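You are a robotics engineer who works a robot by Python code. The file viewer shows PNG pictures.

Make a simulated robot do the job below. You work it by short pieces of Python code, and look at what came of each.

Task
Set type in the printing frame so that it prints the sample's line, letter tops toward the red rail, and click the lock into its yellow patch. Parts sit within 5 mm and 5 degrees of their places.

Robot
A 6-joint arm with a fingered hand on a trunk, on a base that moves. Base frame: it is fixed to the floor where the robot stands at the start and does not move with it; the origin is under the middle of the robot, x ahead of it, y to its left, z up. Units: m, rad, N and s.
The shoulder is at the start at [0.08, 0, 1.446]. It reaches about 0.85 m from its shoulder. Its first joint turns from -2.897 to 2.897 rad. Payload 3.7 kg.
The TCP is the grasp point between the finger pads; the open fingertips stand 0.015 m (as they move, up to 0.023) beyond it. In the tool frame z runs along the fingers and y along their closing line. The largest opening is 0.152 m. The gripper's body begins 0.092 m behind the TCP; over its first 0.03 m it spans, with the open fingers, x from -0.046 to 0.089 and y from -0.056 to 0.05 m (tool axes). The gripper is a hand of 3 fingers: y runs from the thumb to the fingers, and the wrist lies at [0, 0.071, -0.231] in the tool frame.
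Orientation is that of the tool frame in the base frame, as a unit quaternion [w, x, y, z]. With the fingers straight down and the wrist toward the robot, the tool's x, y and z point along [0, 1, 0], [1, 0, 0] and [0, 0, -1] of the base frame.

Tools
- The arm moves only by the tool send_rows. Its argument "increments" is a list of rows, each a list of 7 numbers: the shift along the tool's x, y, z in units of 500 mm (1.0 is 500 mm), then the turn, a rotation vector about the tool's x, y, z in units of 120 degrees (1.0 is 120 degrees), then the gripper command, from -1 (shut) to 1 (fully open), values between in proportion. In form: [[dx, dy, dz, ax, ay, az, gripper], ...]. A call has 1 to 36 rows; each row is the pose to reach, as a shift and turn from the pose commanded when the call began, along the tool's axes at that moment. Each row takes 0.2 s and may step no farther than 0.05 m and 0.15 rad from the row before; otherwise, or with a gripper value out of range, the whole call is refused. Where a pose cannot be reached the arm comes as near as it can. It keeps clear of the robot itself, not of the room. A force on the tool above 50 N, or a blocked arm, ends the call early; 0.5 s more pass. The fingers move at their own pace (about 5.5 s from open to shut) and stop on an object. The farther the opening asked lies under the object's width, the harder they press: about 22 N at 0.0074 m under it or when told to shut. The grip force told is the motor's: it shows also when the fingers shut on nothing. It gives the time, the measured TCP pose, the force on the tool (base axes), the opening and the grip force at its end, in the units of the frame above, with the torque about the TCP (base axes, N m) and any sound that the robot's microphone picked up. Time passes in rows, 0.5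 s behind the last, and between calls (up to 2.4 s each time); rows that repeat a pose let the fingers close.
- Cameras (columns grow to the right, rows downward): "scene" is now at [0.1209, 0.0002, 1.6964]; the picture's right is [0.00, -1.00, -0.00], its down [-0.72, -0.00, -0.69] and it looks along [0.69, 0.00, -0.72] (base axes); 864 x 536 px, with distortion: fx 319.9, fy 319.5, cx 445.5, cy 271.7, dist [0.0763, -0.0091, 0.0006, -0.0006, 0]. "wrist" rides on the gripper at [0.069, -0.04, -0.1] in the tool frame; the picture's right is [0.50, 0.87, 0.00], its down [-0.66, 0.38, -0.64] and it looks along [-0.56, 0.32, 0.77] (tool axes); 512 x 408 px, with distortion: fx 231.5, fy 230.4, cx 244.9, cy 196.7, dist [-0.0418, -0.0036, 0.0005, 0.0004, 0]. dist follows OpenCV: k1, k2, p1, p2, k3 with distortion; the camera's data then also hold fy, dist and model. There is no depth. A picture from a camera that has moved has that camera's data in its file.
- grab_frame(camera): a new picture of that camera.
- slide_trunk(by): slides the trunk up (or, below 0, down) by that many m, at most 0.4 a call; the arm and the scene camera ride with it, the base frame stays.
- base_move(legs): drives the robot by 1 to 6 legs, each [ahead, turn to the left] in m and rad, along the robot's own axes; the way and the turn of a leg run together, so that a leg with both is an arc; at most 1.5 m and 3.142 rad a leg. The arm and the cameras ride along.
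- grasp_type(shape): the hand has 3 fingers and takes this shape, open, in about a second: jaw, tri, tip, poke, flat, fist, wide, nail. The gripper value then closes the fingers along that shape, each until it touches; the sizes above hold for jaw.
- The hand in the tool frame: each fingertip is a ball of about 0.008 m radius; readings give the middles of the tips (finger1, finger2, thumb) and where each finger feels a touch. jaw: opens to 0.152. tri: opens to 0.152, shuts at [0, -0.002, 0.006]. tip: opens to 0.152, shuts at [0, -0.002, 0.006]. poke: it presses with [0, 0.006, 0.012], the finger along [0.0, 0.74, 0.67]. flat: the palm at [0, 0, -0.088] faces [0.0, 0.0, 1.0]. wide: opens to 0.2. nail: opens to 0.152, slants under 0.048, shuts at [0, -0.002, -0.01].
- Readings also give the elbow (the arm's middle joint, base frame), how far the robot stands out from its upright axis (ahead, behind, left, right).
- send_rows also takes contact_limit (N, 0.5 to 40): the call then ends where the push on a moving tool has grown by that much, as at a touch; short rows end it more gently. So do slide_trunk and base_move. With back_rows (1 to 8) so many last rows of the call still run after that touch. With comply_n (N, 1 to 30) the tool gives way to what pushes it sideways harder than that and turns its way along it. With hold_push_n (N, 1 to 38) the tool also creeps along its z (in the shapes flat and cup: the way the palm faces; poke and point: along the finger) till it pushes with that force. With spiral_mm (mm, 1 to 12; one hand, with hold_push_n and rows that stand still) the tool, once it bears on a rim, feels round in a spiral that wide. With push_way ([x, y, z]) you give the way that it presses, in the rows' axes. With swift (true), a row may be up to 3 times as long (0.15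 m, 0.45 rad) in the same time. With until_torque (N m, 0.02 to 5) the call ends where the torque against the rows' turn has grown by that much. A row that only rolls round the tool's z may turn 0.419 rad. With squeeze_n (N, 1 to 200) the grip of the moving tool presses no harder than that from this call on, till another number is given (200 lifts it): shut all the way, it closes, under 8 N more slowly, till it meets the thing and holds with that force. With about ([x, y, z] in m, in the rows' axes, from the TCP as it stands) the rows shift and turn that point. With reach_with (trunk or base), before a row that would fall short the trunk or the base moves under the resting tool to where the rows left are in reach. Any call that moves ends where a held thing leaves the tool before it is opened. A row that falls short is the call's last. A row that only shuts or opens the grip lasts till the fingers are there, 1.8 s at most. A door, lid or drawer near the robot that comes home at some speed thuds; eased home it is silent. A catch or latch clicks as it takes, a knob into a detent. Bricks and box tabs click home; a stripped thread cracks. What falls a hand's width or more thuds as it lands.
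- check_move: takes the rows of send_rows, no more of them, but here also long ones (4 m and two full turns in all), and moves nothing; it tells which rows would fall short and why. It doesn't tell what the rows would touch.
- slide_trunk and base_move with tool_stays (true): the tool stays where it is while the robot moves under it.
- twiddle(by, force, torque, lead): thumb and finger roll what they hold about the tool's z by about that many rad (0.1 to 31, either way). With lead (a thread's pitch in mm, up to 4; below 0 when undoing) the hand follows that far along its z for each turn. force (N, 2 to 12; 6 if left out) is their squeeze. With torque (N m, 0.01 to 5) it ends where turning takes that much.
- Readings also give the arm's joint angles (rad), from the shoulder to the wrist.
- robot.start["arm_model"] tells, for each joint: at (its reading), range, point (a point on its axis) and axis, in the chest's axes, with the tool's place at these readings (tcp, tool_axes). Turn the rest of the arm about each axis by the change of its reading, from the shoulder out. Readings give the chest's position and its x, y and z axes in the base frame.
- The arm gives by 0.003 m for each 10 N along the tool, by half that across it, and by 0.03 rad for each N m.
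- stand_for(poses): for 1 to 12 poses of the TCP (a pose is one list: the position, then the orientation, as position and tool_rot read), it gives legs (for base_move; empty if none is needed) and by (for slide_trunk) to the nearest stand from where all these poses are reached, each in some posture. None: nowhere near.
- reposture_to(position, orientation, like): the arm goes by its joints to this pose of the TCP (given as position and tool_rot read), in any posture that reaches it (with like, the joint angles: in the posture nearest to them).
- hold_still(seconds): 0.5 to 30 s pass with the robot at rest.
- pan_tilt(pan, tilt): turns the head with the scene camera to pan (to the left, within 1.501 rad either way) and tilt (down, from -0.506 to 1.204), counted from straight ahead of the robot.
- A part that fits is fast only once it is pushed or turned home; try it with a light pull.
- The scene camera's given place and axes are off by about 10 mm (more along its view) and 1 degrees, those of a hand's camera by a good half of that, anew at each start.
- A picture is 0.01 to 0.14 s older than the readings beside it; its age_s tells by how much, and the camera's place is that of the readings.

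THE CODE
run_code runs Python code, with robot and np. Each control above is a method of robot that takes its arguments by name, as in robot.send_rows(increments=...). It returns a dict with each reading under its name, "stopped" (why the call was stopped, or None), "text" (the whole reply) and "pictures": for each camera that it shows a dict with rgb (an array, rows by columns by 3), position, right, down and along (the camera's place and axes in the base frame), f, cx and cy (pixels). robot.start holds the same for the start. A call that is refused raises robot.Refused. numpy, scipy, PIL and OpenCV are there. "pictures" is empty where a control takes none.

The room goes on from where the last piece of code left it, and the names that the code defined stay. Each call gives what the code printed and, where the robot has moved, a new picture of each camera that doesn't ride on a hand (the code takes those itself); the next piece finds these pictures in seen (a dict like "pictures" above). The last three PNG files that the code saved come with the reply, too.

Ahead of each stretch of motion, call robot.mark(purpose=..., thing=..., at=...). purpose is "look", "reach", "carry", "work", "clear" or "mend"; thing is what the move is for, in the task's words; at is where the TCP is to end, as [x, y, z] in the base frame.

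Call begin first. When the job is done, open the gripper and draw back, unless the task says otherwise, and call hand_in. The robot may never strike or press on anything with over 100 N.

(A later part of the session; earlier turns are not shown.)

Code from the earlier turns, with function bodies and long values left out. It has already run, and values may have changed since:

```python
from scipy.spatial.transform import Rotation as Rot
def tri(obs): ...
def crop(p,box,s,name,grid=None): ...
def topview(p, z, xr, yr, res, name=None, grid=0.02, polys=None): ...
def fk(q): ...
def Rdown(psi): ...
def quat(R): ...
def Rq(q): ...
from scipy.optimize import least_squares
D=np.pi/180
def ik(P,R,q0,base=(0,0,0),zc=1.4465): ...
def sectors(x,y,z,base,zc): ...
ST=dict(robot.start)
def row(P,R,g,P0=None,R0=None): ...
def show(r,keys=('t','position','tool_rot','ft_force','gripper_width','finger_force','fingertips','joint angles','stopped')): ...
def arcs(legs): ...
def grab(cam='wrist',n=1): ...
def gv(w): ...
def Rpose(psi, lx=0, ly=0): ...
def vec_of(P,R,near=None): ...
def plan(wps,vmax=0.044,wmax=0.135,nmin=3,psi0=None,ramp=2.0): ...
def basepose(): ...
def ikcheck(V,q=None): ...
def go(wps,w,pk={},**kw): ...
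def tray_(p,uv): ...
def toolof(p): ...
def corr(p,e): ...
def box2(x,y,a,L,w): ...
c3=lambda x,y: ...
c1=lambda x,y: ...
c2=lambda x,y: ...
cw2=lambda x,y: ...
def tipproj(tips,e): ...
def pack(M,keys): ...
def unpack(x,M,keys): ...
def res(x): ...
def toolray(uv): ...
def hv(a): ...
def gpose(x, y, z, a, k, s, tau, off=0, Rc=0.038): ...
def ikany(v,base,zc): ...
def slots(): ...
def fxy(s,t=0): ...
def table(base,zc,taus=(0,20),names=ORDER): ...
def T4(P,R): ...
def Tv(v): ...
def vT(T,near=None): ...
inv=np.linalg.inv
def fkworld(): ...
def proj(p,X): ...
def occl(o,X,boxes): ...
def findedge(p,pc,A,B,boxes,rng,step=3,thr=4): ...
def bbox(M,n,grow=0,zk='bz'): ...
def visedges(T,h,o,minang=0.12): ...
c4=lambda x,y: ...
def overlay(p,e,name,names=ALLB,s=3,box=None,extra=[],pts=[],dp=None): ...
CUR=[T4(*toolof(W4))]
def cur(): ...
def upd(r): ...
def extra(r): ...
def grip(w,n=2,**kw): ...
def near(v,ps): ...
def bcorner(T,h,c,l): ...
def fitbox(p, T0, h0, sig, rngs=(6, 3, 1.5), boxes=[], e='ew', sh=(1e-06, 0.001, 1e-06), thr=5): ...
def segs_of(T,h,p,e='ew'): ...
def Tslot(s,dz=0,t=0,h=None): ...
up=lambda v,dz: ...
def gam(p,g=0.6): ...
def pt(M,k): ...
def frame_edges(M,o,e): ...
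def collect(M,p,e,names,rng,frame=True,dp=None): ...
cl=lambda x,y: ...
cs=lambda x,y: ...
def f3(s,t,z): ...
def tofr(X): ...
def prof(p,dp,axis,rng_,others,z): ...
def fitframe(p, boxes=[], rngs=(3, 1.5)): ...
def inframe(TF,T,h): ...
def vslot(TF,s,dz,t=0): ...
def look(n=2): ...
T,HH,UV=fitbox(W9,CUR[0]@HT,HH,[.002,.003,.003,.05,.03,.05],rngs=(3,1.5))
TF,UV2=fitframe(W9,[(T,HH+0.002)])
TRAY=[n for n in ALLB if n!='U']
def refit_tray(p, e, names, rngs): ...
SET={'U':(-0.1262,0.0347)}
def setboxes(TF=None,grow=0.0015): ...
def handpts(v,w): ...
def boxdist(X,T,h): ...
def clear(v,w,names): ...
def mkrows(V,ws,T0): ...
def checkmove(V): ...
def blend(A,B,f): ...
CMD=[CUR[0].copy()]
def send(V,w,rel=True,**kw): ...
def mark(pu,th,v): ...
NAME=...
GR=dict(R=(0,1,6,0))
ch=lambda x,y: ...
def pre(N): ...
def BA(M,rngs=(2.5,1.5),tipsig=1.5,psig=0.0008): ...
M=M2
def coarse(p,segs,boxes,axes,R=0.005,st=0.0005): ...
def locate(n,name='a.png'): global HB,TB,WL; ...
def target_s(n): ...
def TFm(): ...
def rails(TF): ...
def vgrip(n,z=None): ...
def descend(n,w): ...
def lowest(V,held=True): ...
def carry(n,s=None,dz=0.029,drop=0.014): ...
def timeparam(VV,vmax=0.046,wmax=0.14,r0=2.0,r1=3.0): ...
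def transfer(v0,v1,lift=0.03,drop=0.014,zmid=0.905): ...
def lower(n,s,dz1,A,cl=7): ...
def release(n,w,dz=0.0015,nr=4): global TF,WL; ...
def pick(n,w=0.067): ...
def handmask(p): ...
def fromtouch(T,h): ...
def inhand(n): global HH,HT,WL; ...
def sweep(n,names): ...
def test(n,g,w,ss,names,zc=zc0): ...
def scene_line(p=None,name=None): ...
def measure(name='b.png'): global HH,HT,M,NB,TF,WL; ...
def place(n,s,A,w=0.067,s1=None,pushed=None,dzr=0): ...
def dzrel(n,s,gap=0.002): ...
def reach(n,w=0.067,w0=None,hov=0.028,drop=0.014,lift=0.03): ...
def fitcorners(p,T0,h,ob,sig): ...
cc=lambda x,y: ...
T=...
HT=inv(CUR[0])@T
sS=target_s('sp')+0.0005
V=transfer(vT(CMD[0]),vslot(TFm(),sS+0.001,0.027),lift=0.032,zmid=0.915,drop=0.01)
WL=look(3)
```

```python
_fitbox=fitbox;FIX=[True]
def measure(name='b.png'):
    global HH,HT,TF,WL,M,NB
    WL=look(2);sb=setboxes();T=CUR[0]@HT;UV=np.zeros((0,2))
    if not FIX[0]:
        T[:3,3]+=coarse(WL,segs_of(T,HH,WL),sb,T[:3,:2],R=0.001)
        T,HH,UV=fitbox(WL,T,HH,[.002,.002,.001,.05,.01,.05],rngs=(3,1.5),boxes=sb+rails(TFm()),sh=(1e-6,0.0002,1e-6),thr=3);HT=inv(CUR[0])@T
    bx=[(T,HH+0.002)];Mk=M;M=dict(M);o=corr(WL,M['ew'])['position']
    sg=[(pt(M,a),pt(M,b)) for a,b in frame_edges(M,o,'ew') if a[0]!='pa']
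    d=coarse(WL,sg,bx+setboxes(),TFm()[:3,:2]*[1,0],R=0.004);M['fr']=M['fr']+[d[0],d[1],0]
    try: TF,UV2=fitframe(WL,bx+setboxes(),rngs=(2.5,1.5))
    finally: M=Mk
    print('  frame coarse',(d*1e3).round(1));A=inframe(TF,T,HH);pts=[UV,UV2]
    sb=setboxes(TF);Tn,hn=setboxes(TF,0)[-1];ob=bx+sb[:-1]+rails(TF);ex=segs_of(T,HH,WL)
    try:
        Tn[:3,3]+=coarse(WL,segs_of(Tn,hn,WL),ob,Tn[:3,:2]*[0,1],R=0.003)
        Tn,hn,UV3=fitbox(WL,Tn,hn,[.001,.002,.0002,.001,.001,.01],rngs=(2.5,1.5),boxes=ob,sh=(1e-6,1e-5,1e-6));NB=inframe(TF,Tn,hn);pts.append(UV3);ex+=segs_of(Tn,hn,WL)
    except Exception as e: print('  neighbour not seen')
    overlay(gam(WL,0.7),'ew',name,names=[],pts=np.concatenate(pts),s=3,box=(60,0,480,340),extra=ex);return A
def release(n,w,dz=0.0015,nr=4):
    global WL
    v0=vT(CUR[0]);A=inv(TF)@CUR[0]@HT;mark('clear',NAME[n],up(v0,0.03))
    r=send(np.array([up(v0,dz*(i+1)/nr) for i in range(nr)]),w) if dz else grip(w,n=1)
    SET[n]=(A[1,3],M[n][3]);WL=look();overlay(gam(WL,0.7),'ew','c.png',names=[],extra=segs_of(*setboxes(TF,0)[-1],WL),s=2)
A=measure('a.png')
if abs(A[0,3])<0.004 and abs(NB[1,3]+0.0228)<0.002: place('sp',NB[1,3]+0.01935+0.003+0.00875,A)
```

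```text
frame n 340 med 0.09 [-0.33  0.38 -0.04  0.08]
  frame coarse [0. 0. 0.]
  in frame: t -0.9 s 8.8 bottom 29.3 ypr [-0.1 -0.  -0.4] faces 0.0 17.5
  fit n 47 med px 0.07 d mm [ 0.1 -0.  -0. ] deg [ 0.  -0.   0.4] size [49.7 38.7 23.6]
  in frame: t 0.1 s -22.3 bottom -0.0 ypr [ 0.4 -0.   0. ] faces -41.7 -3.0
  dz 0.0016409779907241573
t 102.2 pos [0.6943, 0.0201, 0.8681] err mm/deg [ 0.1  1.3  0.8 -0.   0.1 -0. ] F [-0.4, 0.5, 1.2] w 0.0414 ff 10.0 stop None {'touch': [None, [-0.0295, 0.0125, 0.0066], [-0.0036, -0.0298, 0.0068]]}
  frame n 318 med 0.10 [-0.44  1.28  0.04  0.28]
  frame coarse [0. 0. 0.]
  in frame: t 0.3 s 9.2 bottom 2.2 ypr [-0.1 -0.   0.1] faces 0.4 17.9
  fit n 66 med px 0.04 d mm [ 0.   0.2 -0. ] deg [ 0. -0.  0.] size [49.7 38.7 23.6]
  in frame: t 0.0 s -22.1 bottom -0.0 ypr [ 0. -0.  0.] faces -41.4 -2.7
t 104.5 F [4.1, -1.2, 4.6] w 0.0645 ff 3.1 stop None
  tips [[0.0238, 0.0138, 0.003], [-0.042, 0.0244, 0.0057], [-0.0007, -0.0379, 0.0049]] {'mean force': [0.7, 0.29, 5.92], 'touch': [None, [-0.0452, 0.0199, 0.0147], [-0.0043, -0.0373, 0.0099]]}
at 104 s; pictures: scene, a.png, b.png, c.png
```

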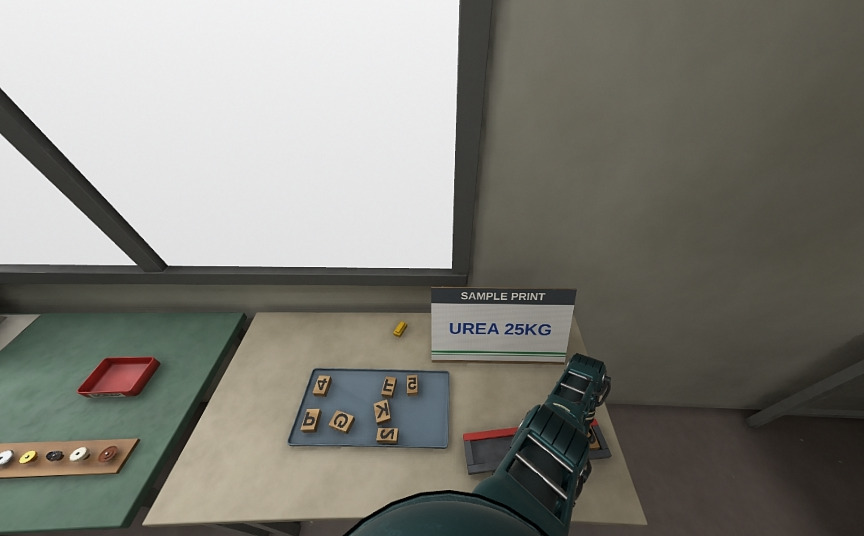

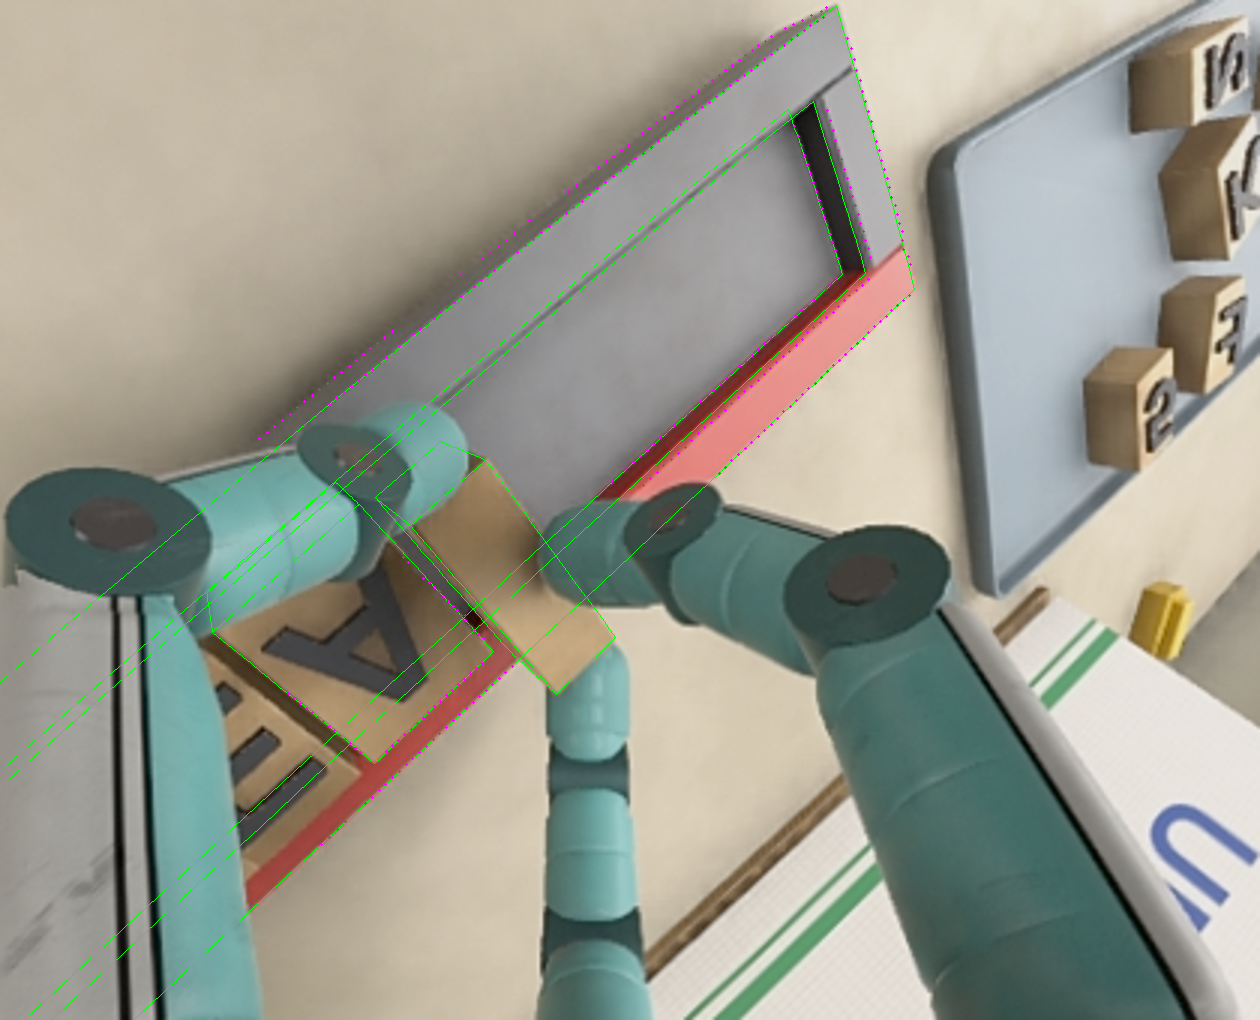

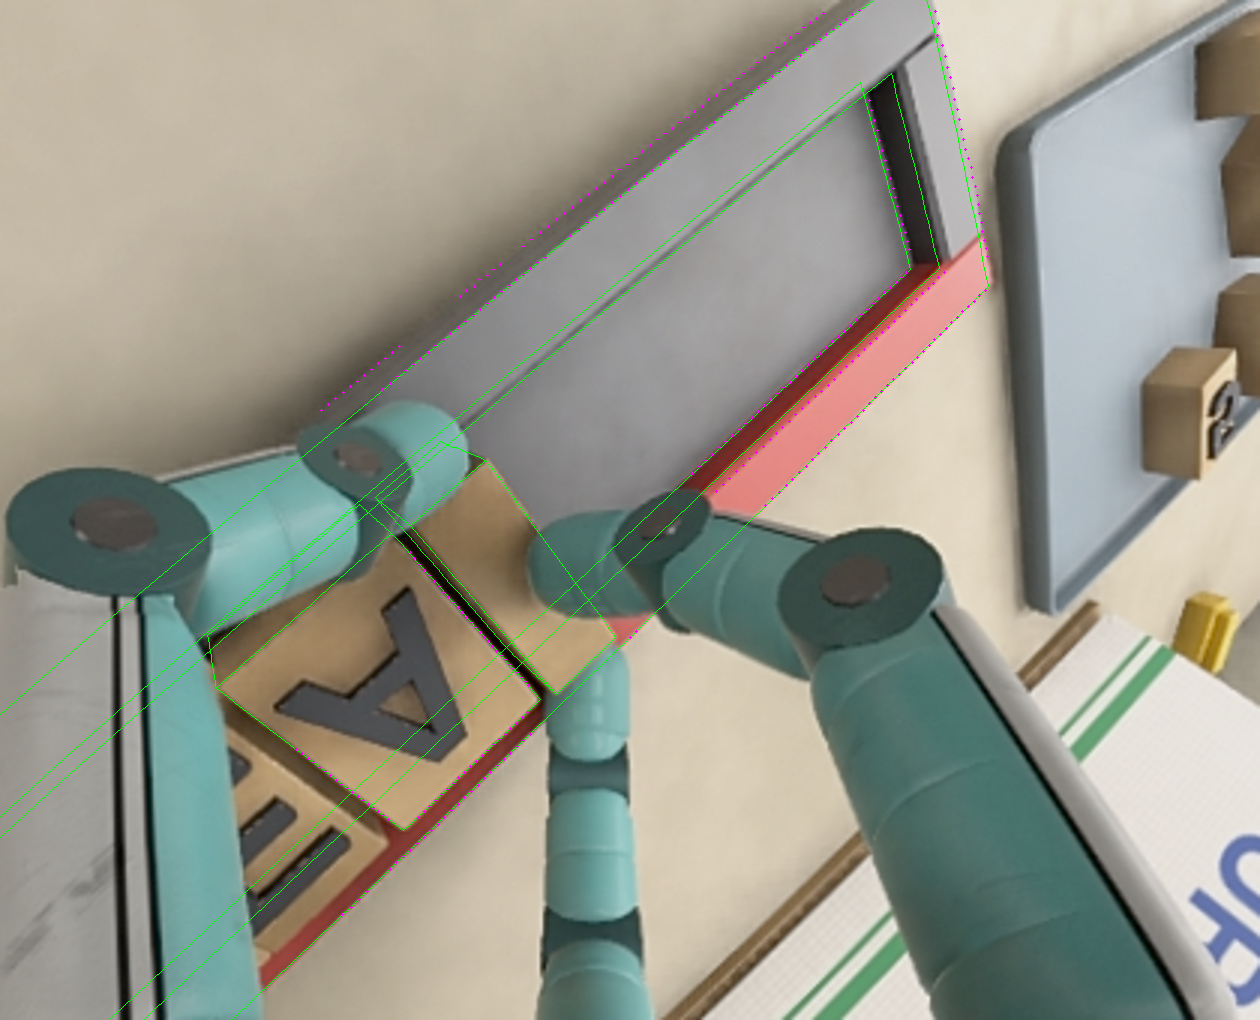

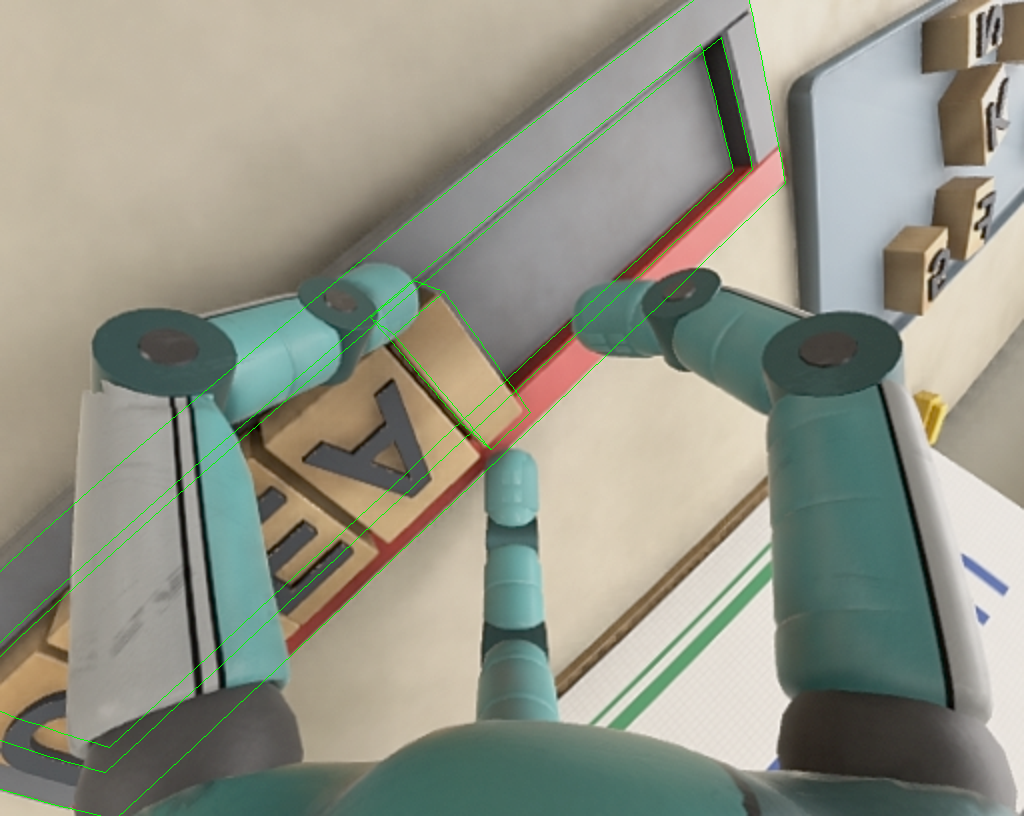

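```python
FIX[0]=False;ZG=0.8404;GR['two']=(0,1,10,0.0)
def reach(n,w=0.067,w0=None,hov=0.028,drop=0.014,lift=0.03):
    vg=vgrip(n);print('  clearance',clear(vg,w,TRAY),sweep(n,TRAY))
    v0=up(vT(CMD[0]),0.003);V=transfer(v0,up(vg,hov),drop=drop,lift=lift-0.003);V=np.r_[[near(v0,V[0][3])],V];print('  lowest',lowest(V,False).round(3))
    assert checkmove(V)
    ws=np.full(len(V),w);ws[:3]=w0 or w
    mark('reach',NAME[n],vg);r=send(V,ws,rel=False);assert not r['stopped'];locate(n,'b.png')
reach('two');scene_line(name='c.png');pick('two')
```

```text
clearance {'two': 3.2} {'rim2': 1.9}
  rows 16 lean [ 0. 15. 13. 11.  9.  6.  4.  2.  0.] ik err 0.0000 margins [2.19 1.14 0.65 2.25 0.03 1.38] max dq 0.31 yaw 44>125
  lowest [0.843 0.854 0.872 0.876 0.881 0.882 0.883 0.883 0.884 0.883 0.883 0.881 0.879 0.877 0.874 0.865 0.858]
   every row is in reach
t 105.8 pos [0.6948, 0.0271, 0.9003] err mm/deg [  37.5 -338.3   20.8  -78.9   31.1   -5.5] F [0.0, 0.3, -0.4] w 0.0667 ff 0.0 stop stopped in row 4: the held thing left the tool; the commanded pose is now the measured one {}
Traceback (most recent call last):
  File "code57", line 9, in <module>
    reach('two');scene_line(name='c.png');pick('two')
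    ~~~~~^^^^^^^
  File "code57", line 8, in reach
    mark('reach',NAME[n],vg);r=send(V,ws,rel=False);assert not r['stopped'];locate(n,'b.png')
                                                           ^^^^^^^^^^^^^^^^
AssertionError
at 106 s; pictures: scene
```

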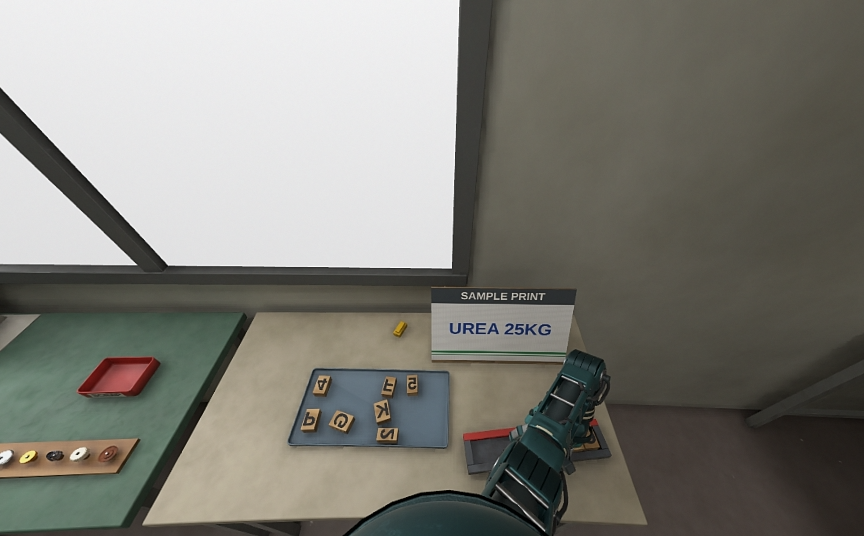

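```python
WL=look(2);overlay(WL,'ew','a.png',names=TRAY,extra=sum([segs_of(*b,WL) for b in setboxes(None,0)],[]),s=3)
TF,_=fitframe(WL,setboxes())
```

```text
frame n 363 med 0.09 [ 0.65  0.51  0.07 -1.77]
at 106 s; pictures: a.png
```

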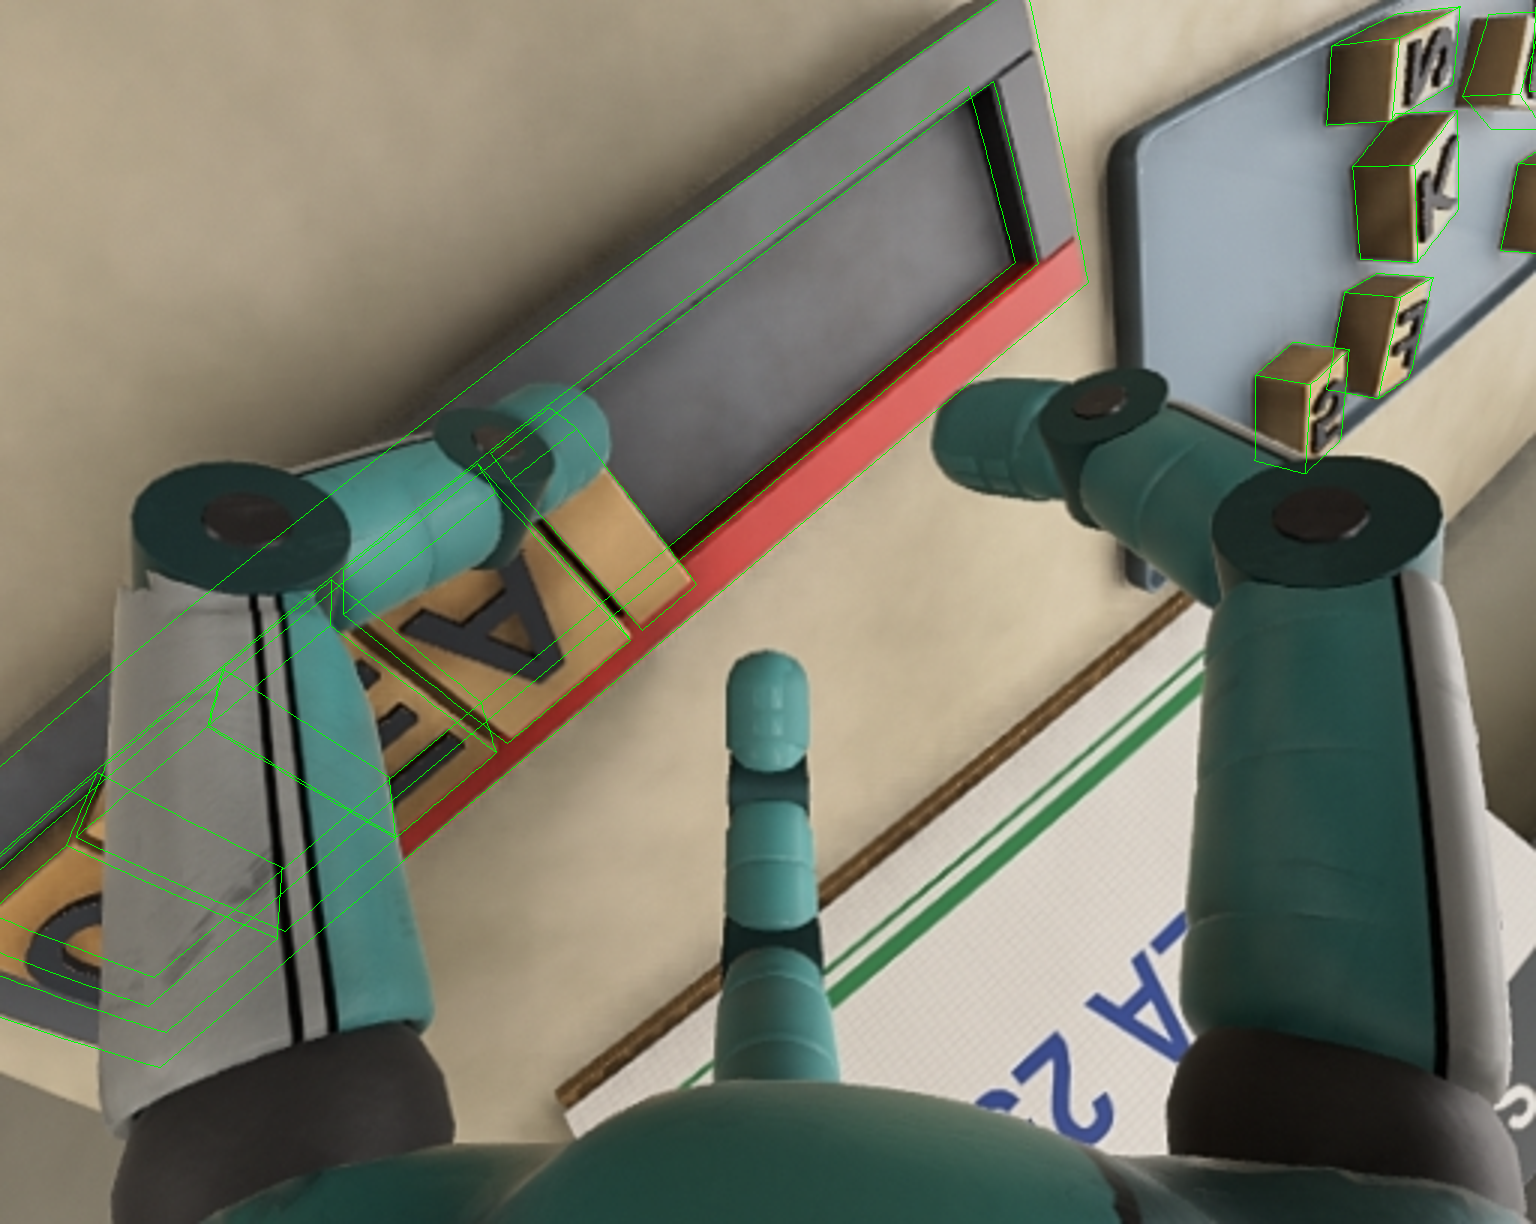

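```python
def reach(n,w=0.067,w0=None,hov=0.028,drop=0.014,lift=0.03):
    vg=vgrip(n);print('  clearance',clear(vg,w,TRAY),sweep(n,TRAY))
    V=transfer(vT(CMD[0]),up(vg,hov),drop=drop,lift=lift);print('  lowest',lowest(V,False).round(3))
    assert checkmove(V)
    ws=np.full(len(V),w);ws[:3]=w0 or w
    mark('reach',NAME[n],vg);r=send(V,ws,rel=False);assert not r['stopped'];locate(n,'b.png')
reach('two',lift=0.002);scene_line(name='c.png');pick('two')
```

```text
clearance {'two': 3.2} {'rim2': 1.9}
  rows 15 lean [ 0. 11.  9.  8.  6.  5.  3.  2.  0.] ik err 0.0000 margins [2.21 1.15 0.75 2.25 0.04 1.38] max dq 0.2 yaw 46>125
  lowest [0.873 0.877 0.881 0.882 0.882 0.883 0.883 0.882 0.882 0.881 0.879 0.877 0.874 0.865 0.858]
   every row is in reach
t 109.2 pos [0.6579, 0.3658, 0.8809] err mm/deg [-0.5 -0.4  1.7 -0.  -0.  -0.1] F [0.2, 0.1, -0.8] w 0.0668 ff 0.2 stop None {}
  fit n 43 med px 0.05 d mm [-0.   0.8  0.3] deg [-0.   0.   1.1] size [49.4 28.4 23.5]
   two coarse [-0.0445  0.498   0.    ] [ 0.6742  0.3681 96.227   0.0284] top 0.8460
  red rail ends [-173.6, 172.8]
  wood [-147.4, -45.2, -42.0, 21.6]
t 110.3 pos [0.6574, 0.3668, 0.8511] err mm/deg [-0.5  0.1 -0.3 -0.2  0.1  0.1] F [0.3, -1.0, 0.5] w 0.0668 ff 0.0 stop None {}
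t 113.8 F [-0.5, -0.4, -0.4] w 0.0411 ff 10.0 stop None
  tips [[0.0013, 0.0009, 0.0034], [-0.0309, 0.0182, 0.0057], [0.0005, -0.0352, 0.006]] {'mean force': [0.03, -0.05, 0.29], 'touch': [[-0.004, -0.0021, 0.004], [-0.0275, 0.0132, 0.0058], [-0.0029, -0.0302, 0.0061]]}
  fit n 76 med px 0.21 d mm [-0.1  0.7 -0.4] deg [ 6.2 -0.7  0.1] size [49.4 27.9 23.5]
  touches on the sort (from top middle, mm) [array([-1.3, 14.5, -1.3]), array([23.6,  1.9, -4.1]), array([-26.3,   1.7,  -4. ])]
at 114 s; pictures: scene, b.png, c.png, a.png
```

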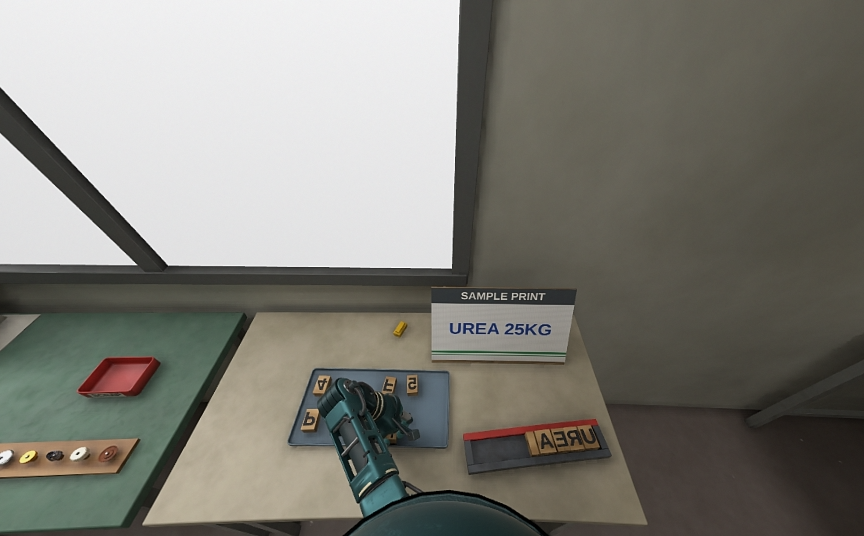

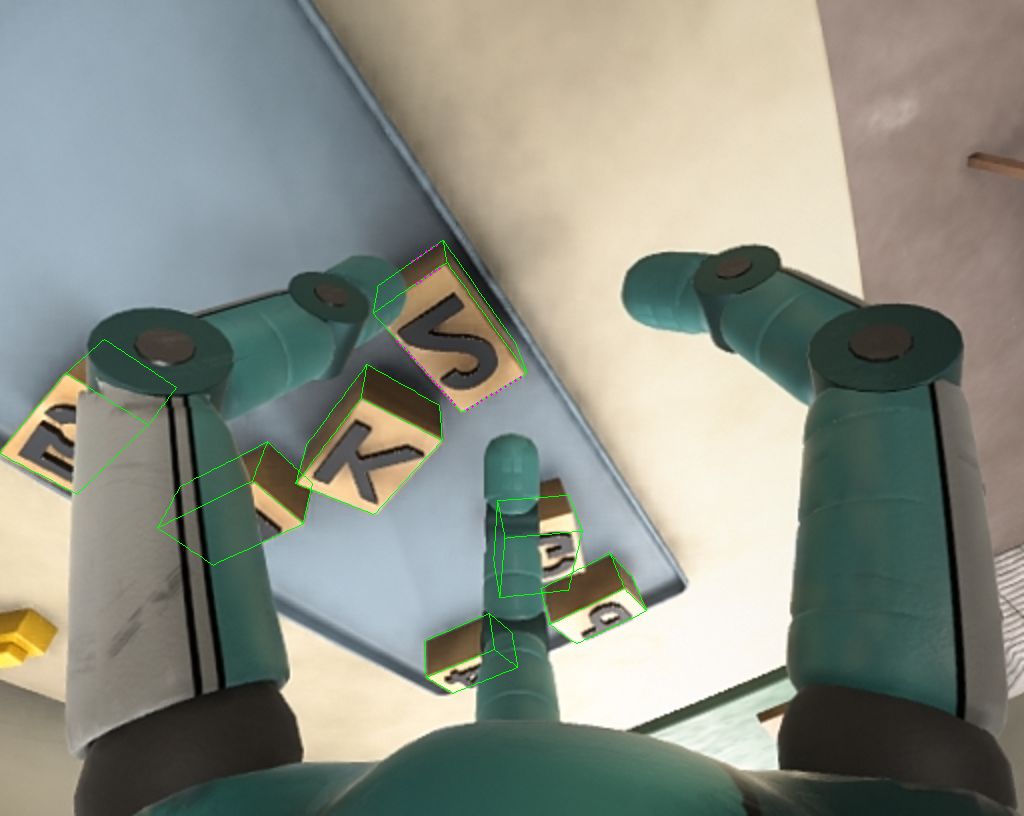

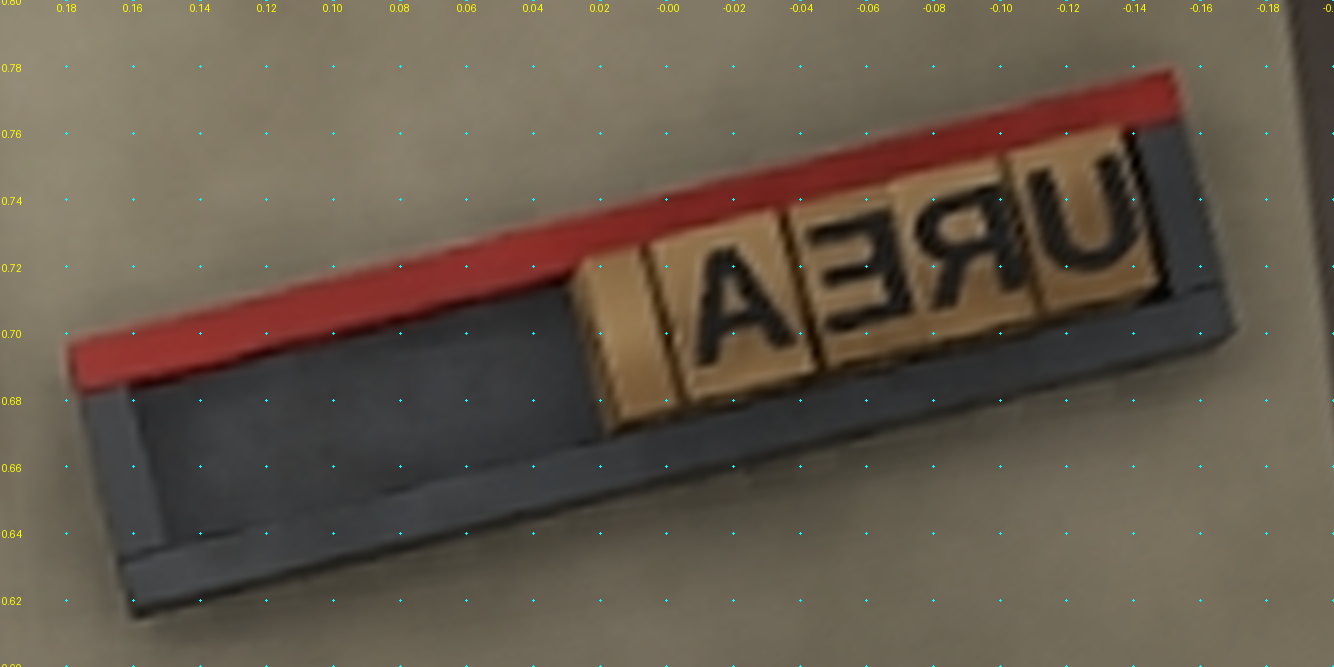

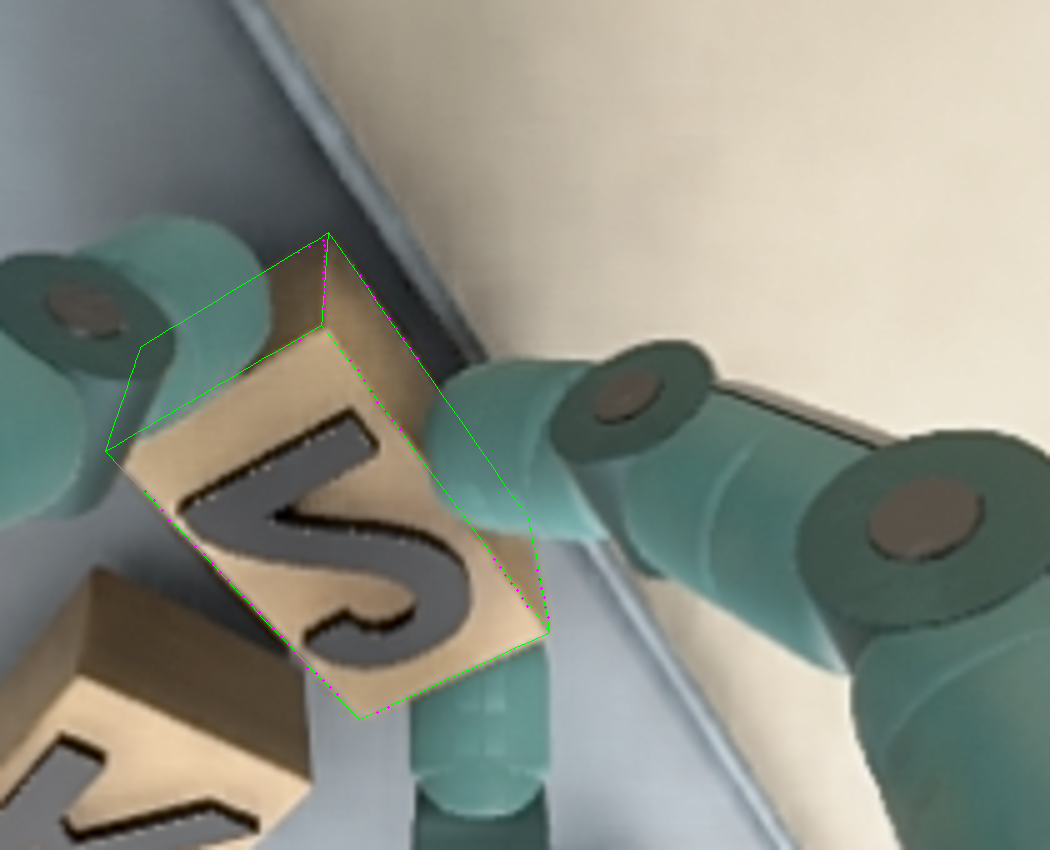

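```python
TRAY.remove('two');M['two'][3]=0.0283
A=carry('two',0.037,0.024,0.008)
```

```text
rows 16 lean [ 0.  3.  6.  9. 12. 12. 12. 12.  8.] ik err 0.0000 margins [2.24 1.09 0.66 2.17 0.03 1.37] max dq 0.14 yaw 126>43
  lowest [0.83  0.859 0.871 0.88  0.887 0.892 0.895 0.896 0.896 0.893 0.889 0.883 0.874 0.863 0.857 0.855]
   every row is in reach
t 117.5 pos [0.6852, 0.0553, 0.882] err mm/deg [-1.  -0.6  0.7 -0.1  0.1 -0. ] F [0.5, 0.7, -0.9] w 0.041 ff 9.7 stop None {'touch': [[-0.004, -0.002, 0.0049], [-0.0279, 0.0126, 0.0053], [-0.0026, -0.03, 0.0063]]}
  fit n 77 med px 0.19 d mm [-0.1  0.2  0.3] deg [-0.7 -0.  -0.4] size [49.4 27.5 23.5]
  frame n 331 med 0.14 [ 0.39 -0.55  0.01 -0.71]
  frame coarse [-1.  -0.2  0. ]
  in frame: t -0.5 s 37.6 bottom 25.7 ypr [-0.5 -0.1 -0.6] faces 23.9 51.3
  fit n 14 med px 0.05 d mm [-1.  -0.1 -0. ] deg [0.  0.  0.1] size [49.7 17.5 23.6]
  in frame: t -1.0 s 10.1 bottom -0.0 ypr [0.1 0.  0. ] faces 1.3 18.8
at 118 s; pictures: scene, b.png
```

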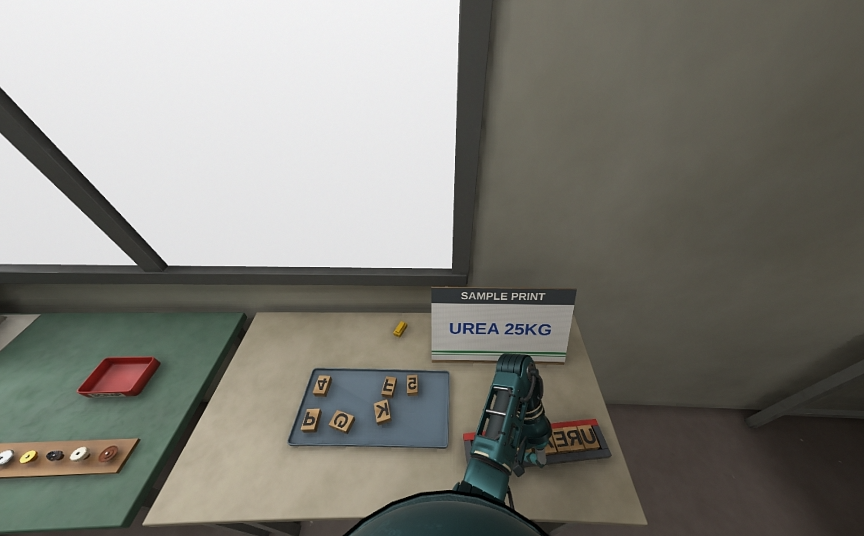

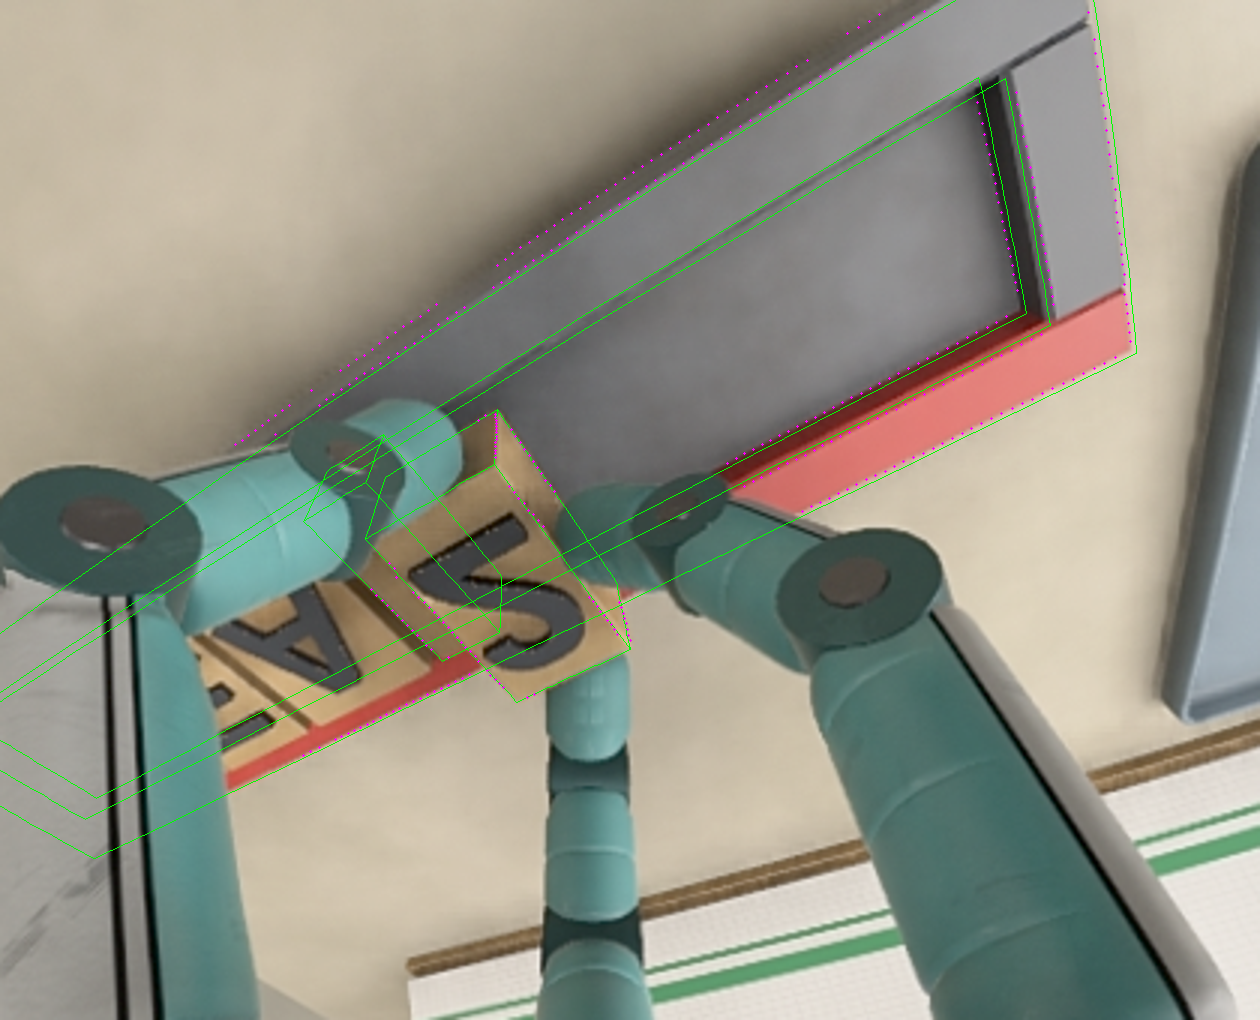

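```python
HH[1]=0.0141
place('two',0.0368,A,s1=0.0285,pushed={'sp':(0.0058,0.0175),'A':(-0.0225,0.0387)})
S7=grab('scene',4);topview(corr(S7,M['es']),M['bz'][1],(0.61,0.87),(0.19,0.63),0.0004,'a.png',polys=[list(box2(*M[k][:3],M['L'][0],M[k][3]).values()) for k in TRAY])
```

```text
dz 0.004049884576716289
t 119.6 pos [0.689, 0.046, 0.861] err mm/deg [ 1.7  1.  -0.2  0.1  0.1 -0.1] F [-0.4, 0.8, -0.6] w 0.0416 ff 9.9 stop None {'touch': [[-0.0037, -0.0013, 0.0042], [-0.0284, 0.0137, 0.0047], [-0.0031, -0.0299, 0.005]]}
  fit n 77 med px 0.26 d mm [0.  0.8 0.8] deg [-0.3 -0.4  0.3] size [49.4 27.1 23.5]
  frame n 350 med 0.13 [ 0.16 -0.46 -0.17 -0.42]
  frame coarse [0.5 0.1 0. ]
  in frame: t 0.6 s 29.2 bottom 4.6 ypr [ 0.6 -0.6 -0.2] faces 15.7 42.7
  neighbour not seen
t 121.3 F [0.5, -0.6, 0.6] w 0.0692 ff 0.0 stop None
  tips [[0.0361, 0.0208, 0.006], [-0.0369, 0.0208, 0.0056], [0.0002, -0.0435, 0.0059]] {'mean force': [-0.06, 0.15, -0.19]}
at 121 s; pictures: scene, b.png, c.png, a.png
```

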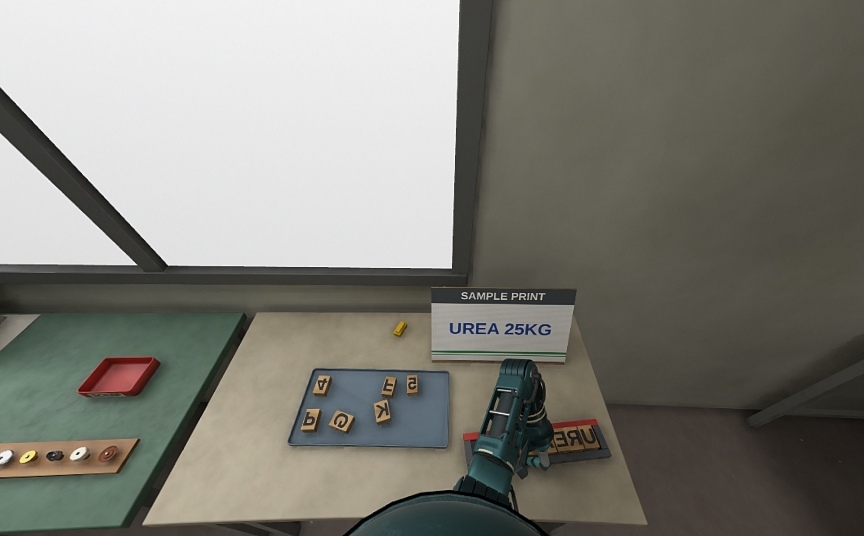

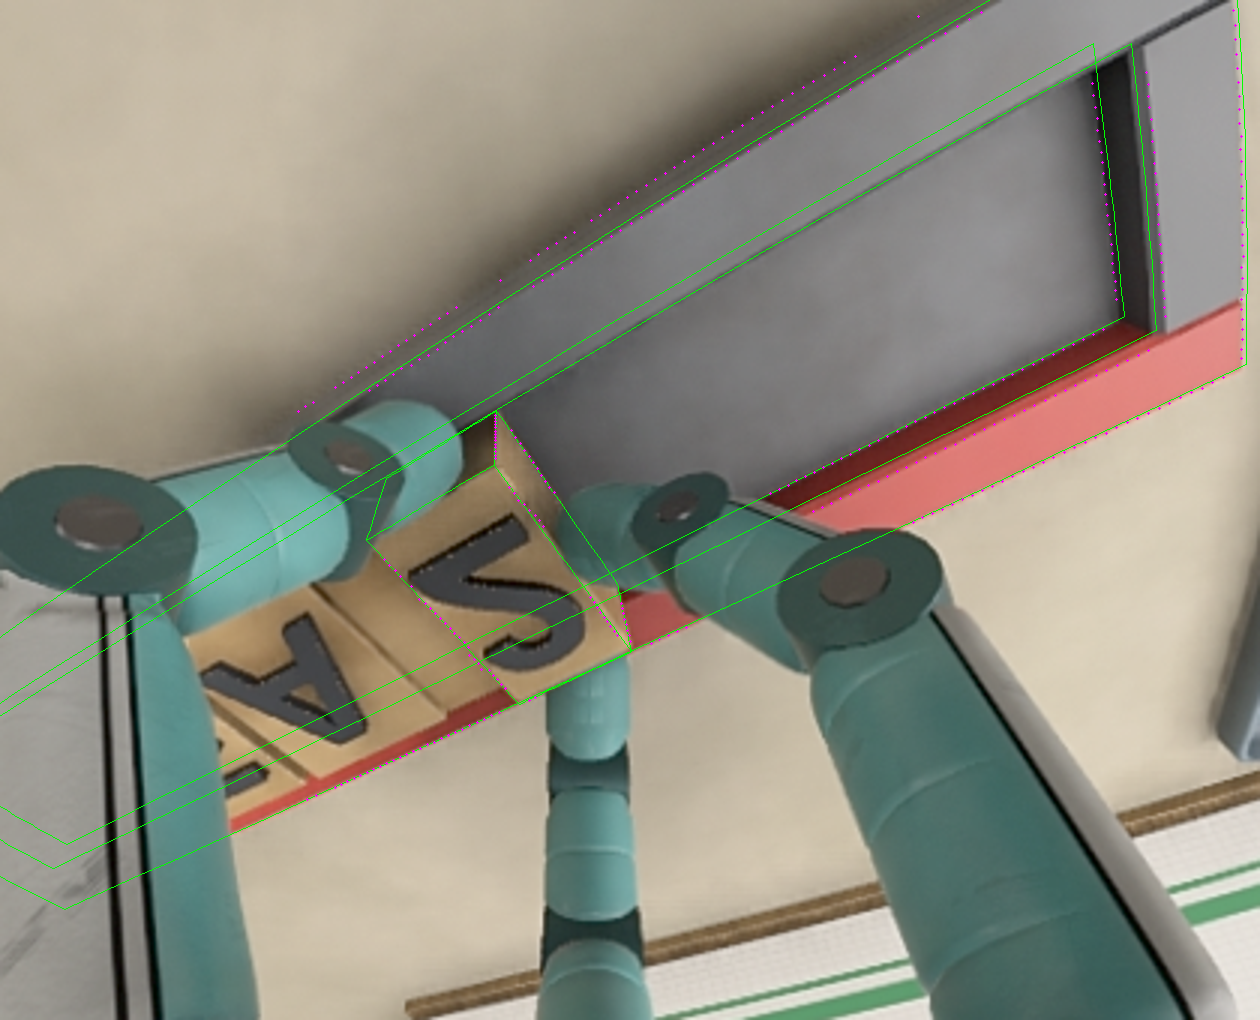

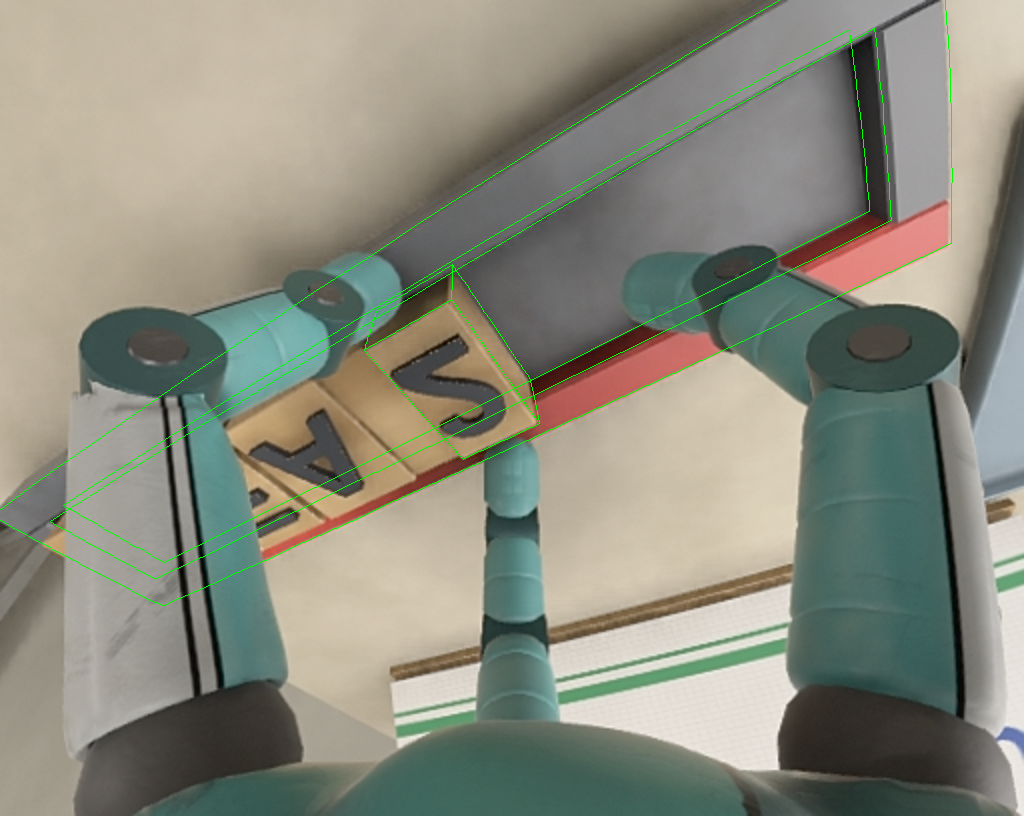

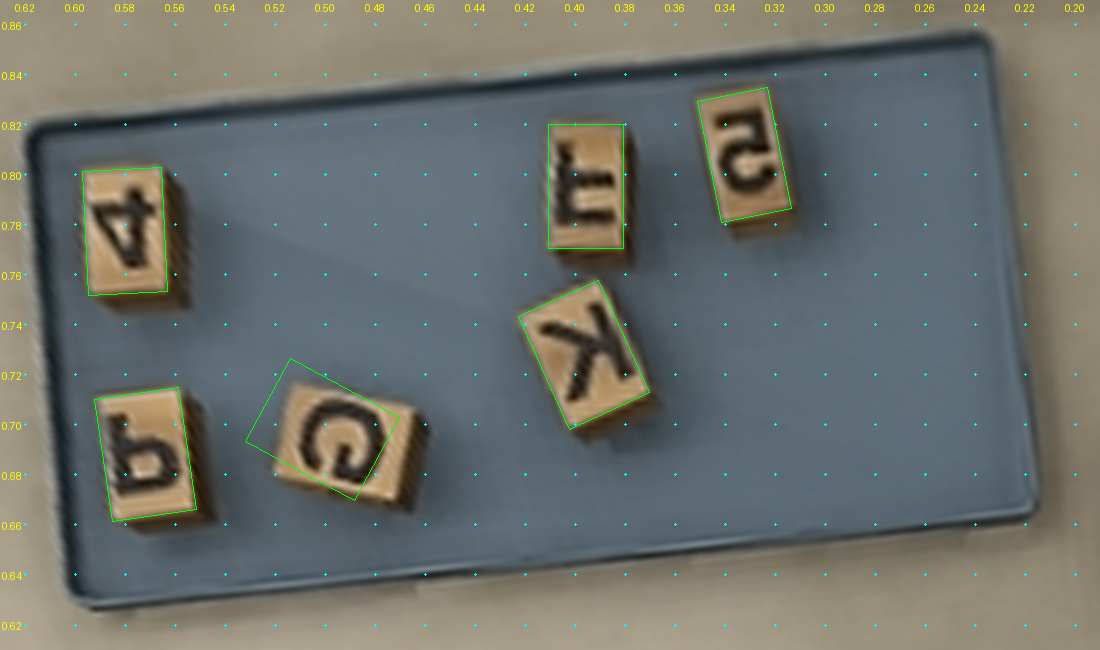

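```python
M['G']=np.array([0.6935,0.4925,78,0.0378]);GR['five']=(0,2,2,-0.013);ZG=0.8400
reach('five',w=0.045,w0=0.067);scene_line();pick('five',0.045)
```

```text
clearance {'five': 4.1, 'F': 7.7} {}
  rows 15 lean [6. 6. 5. 4. 3. 2. 2. 1. 0.] ik err 0.0000 margins [2.46 1.28 0.94 2.18 0.05 1.24] max dq 0.18 yaw 44>131
  lowest [0.853 0.878 0.882 0.885 0.887 0.889 0.889 0.889 0.888 0.886 0.883 0.879 0.875 0.865 0.858]
   every row is in reach
t 124.7 pos [0.7834, 0.3265, 0.8756] err mm/deg [ 0.4  1.  -0.2 -0.  -0.2  0.3] F [-0.7, -0.3, 0.1] w 0.0449 ff 0.1 stop None {}
  fit n 84 med px 0.12 d mm [-0.  -0.   0.5] deg [ 0.   0.  -0.5] size [49.4 28.6 23.5]
   five coarse [0.2949 1.0784 0.    ] [ 0.8084  0.3333 10.7551  0.0286] top 0.8462
  red rail ends [-173.2, 172.8]
  wood [-147.2, -45.8, -42.4, 46.2]
t 125.8 pos [0.7821, 0.3275, 0.8462] err mm/deg [-0.9  0.6 -1.2  0.   0.4 -0.2] F [0.2, 0.6, -0.1] w 0.0449 ff 0.0 stop None {}
t 127.8 F [-0.4, -0.1, 0.4] w 0.026 ff 7.4 stop None
  tips [[0.0049, 0.0029, 0.0049], [-0.0195, 0.0104, 0.0058], [0.0004, -0.0252, 0.005]] {'mean force': [0.25, -0.08, -0.05], 'touch': [[-0.0009, 0.0004, 0.0048], [-0.0167, 0.0065, 0.0061], [-0.0027, -0.0199, 0.0052]]}
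  fit n 54 med px 0.12 d mm [-0.4  0.1  0.3] deg [0.4 1.5 1.1] size [49.4 28.7 23.5]
  touches on the sort (from top middle, mm) [array([-25.3,   1.2,  -5.3]), array([-14.4,  14.2,  -6.7]), array([-13.9, -15.7,  -5.8])]
at 128 s; pictures: scene, b.png, a.png
```

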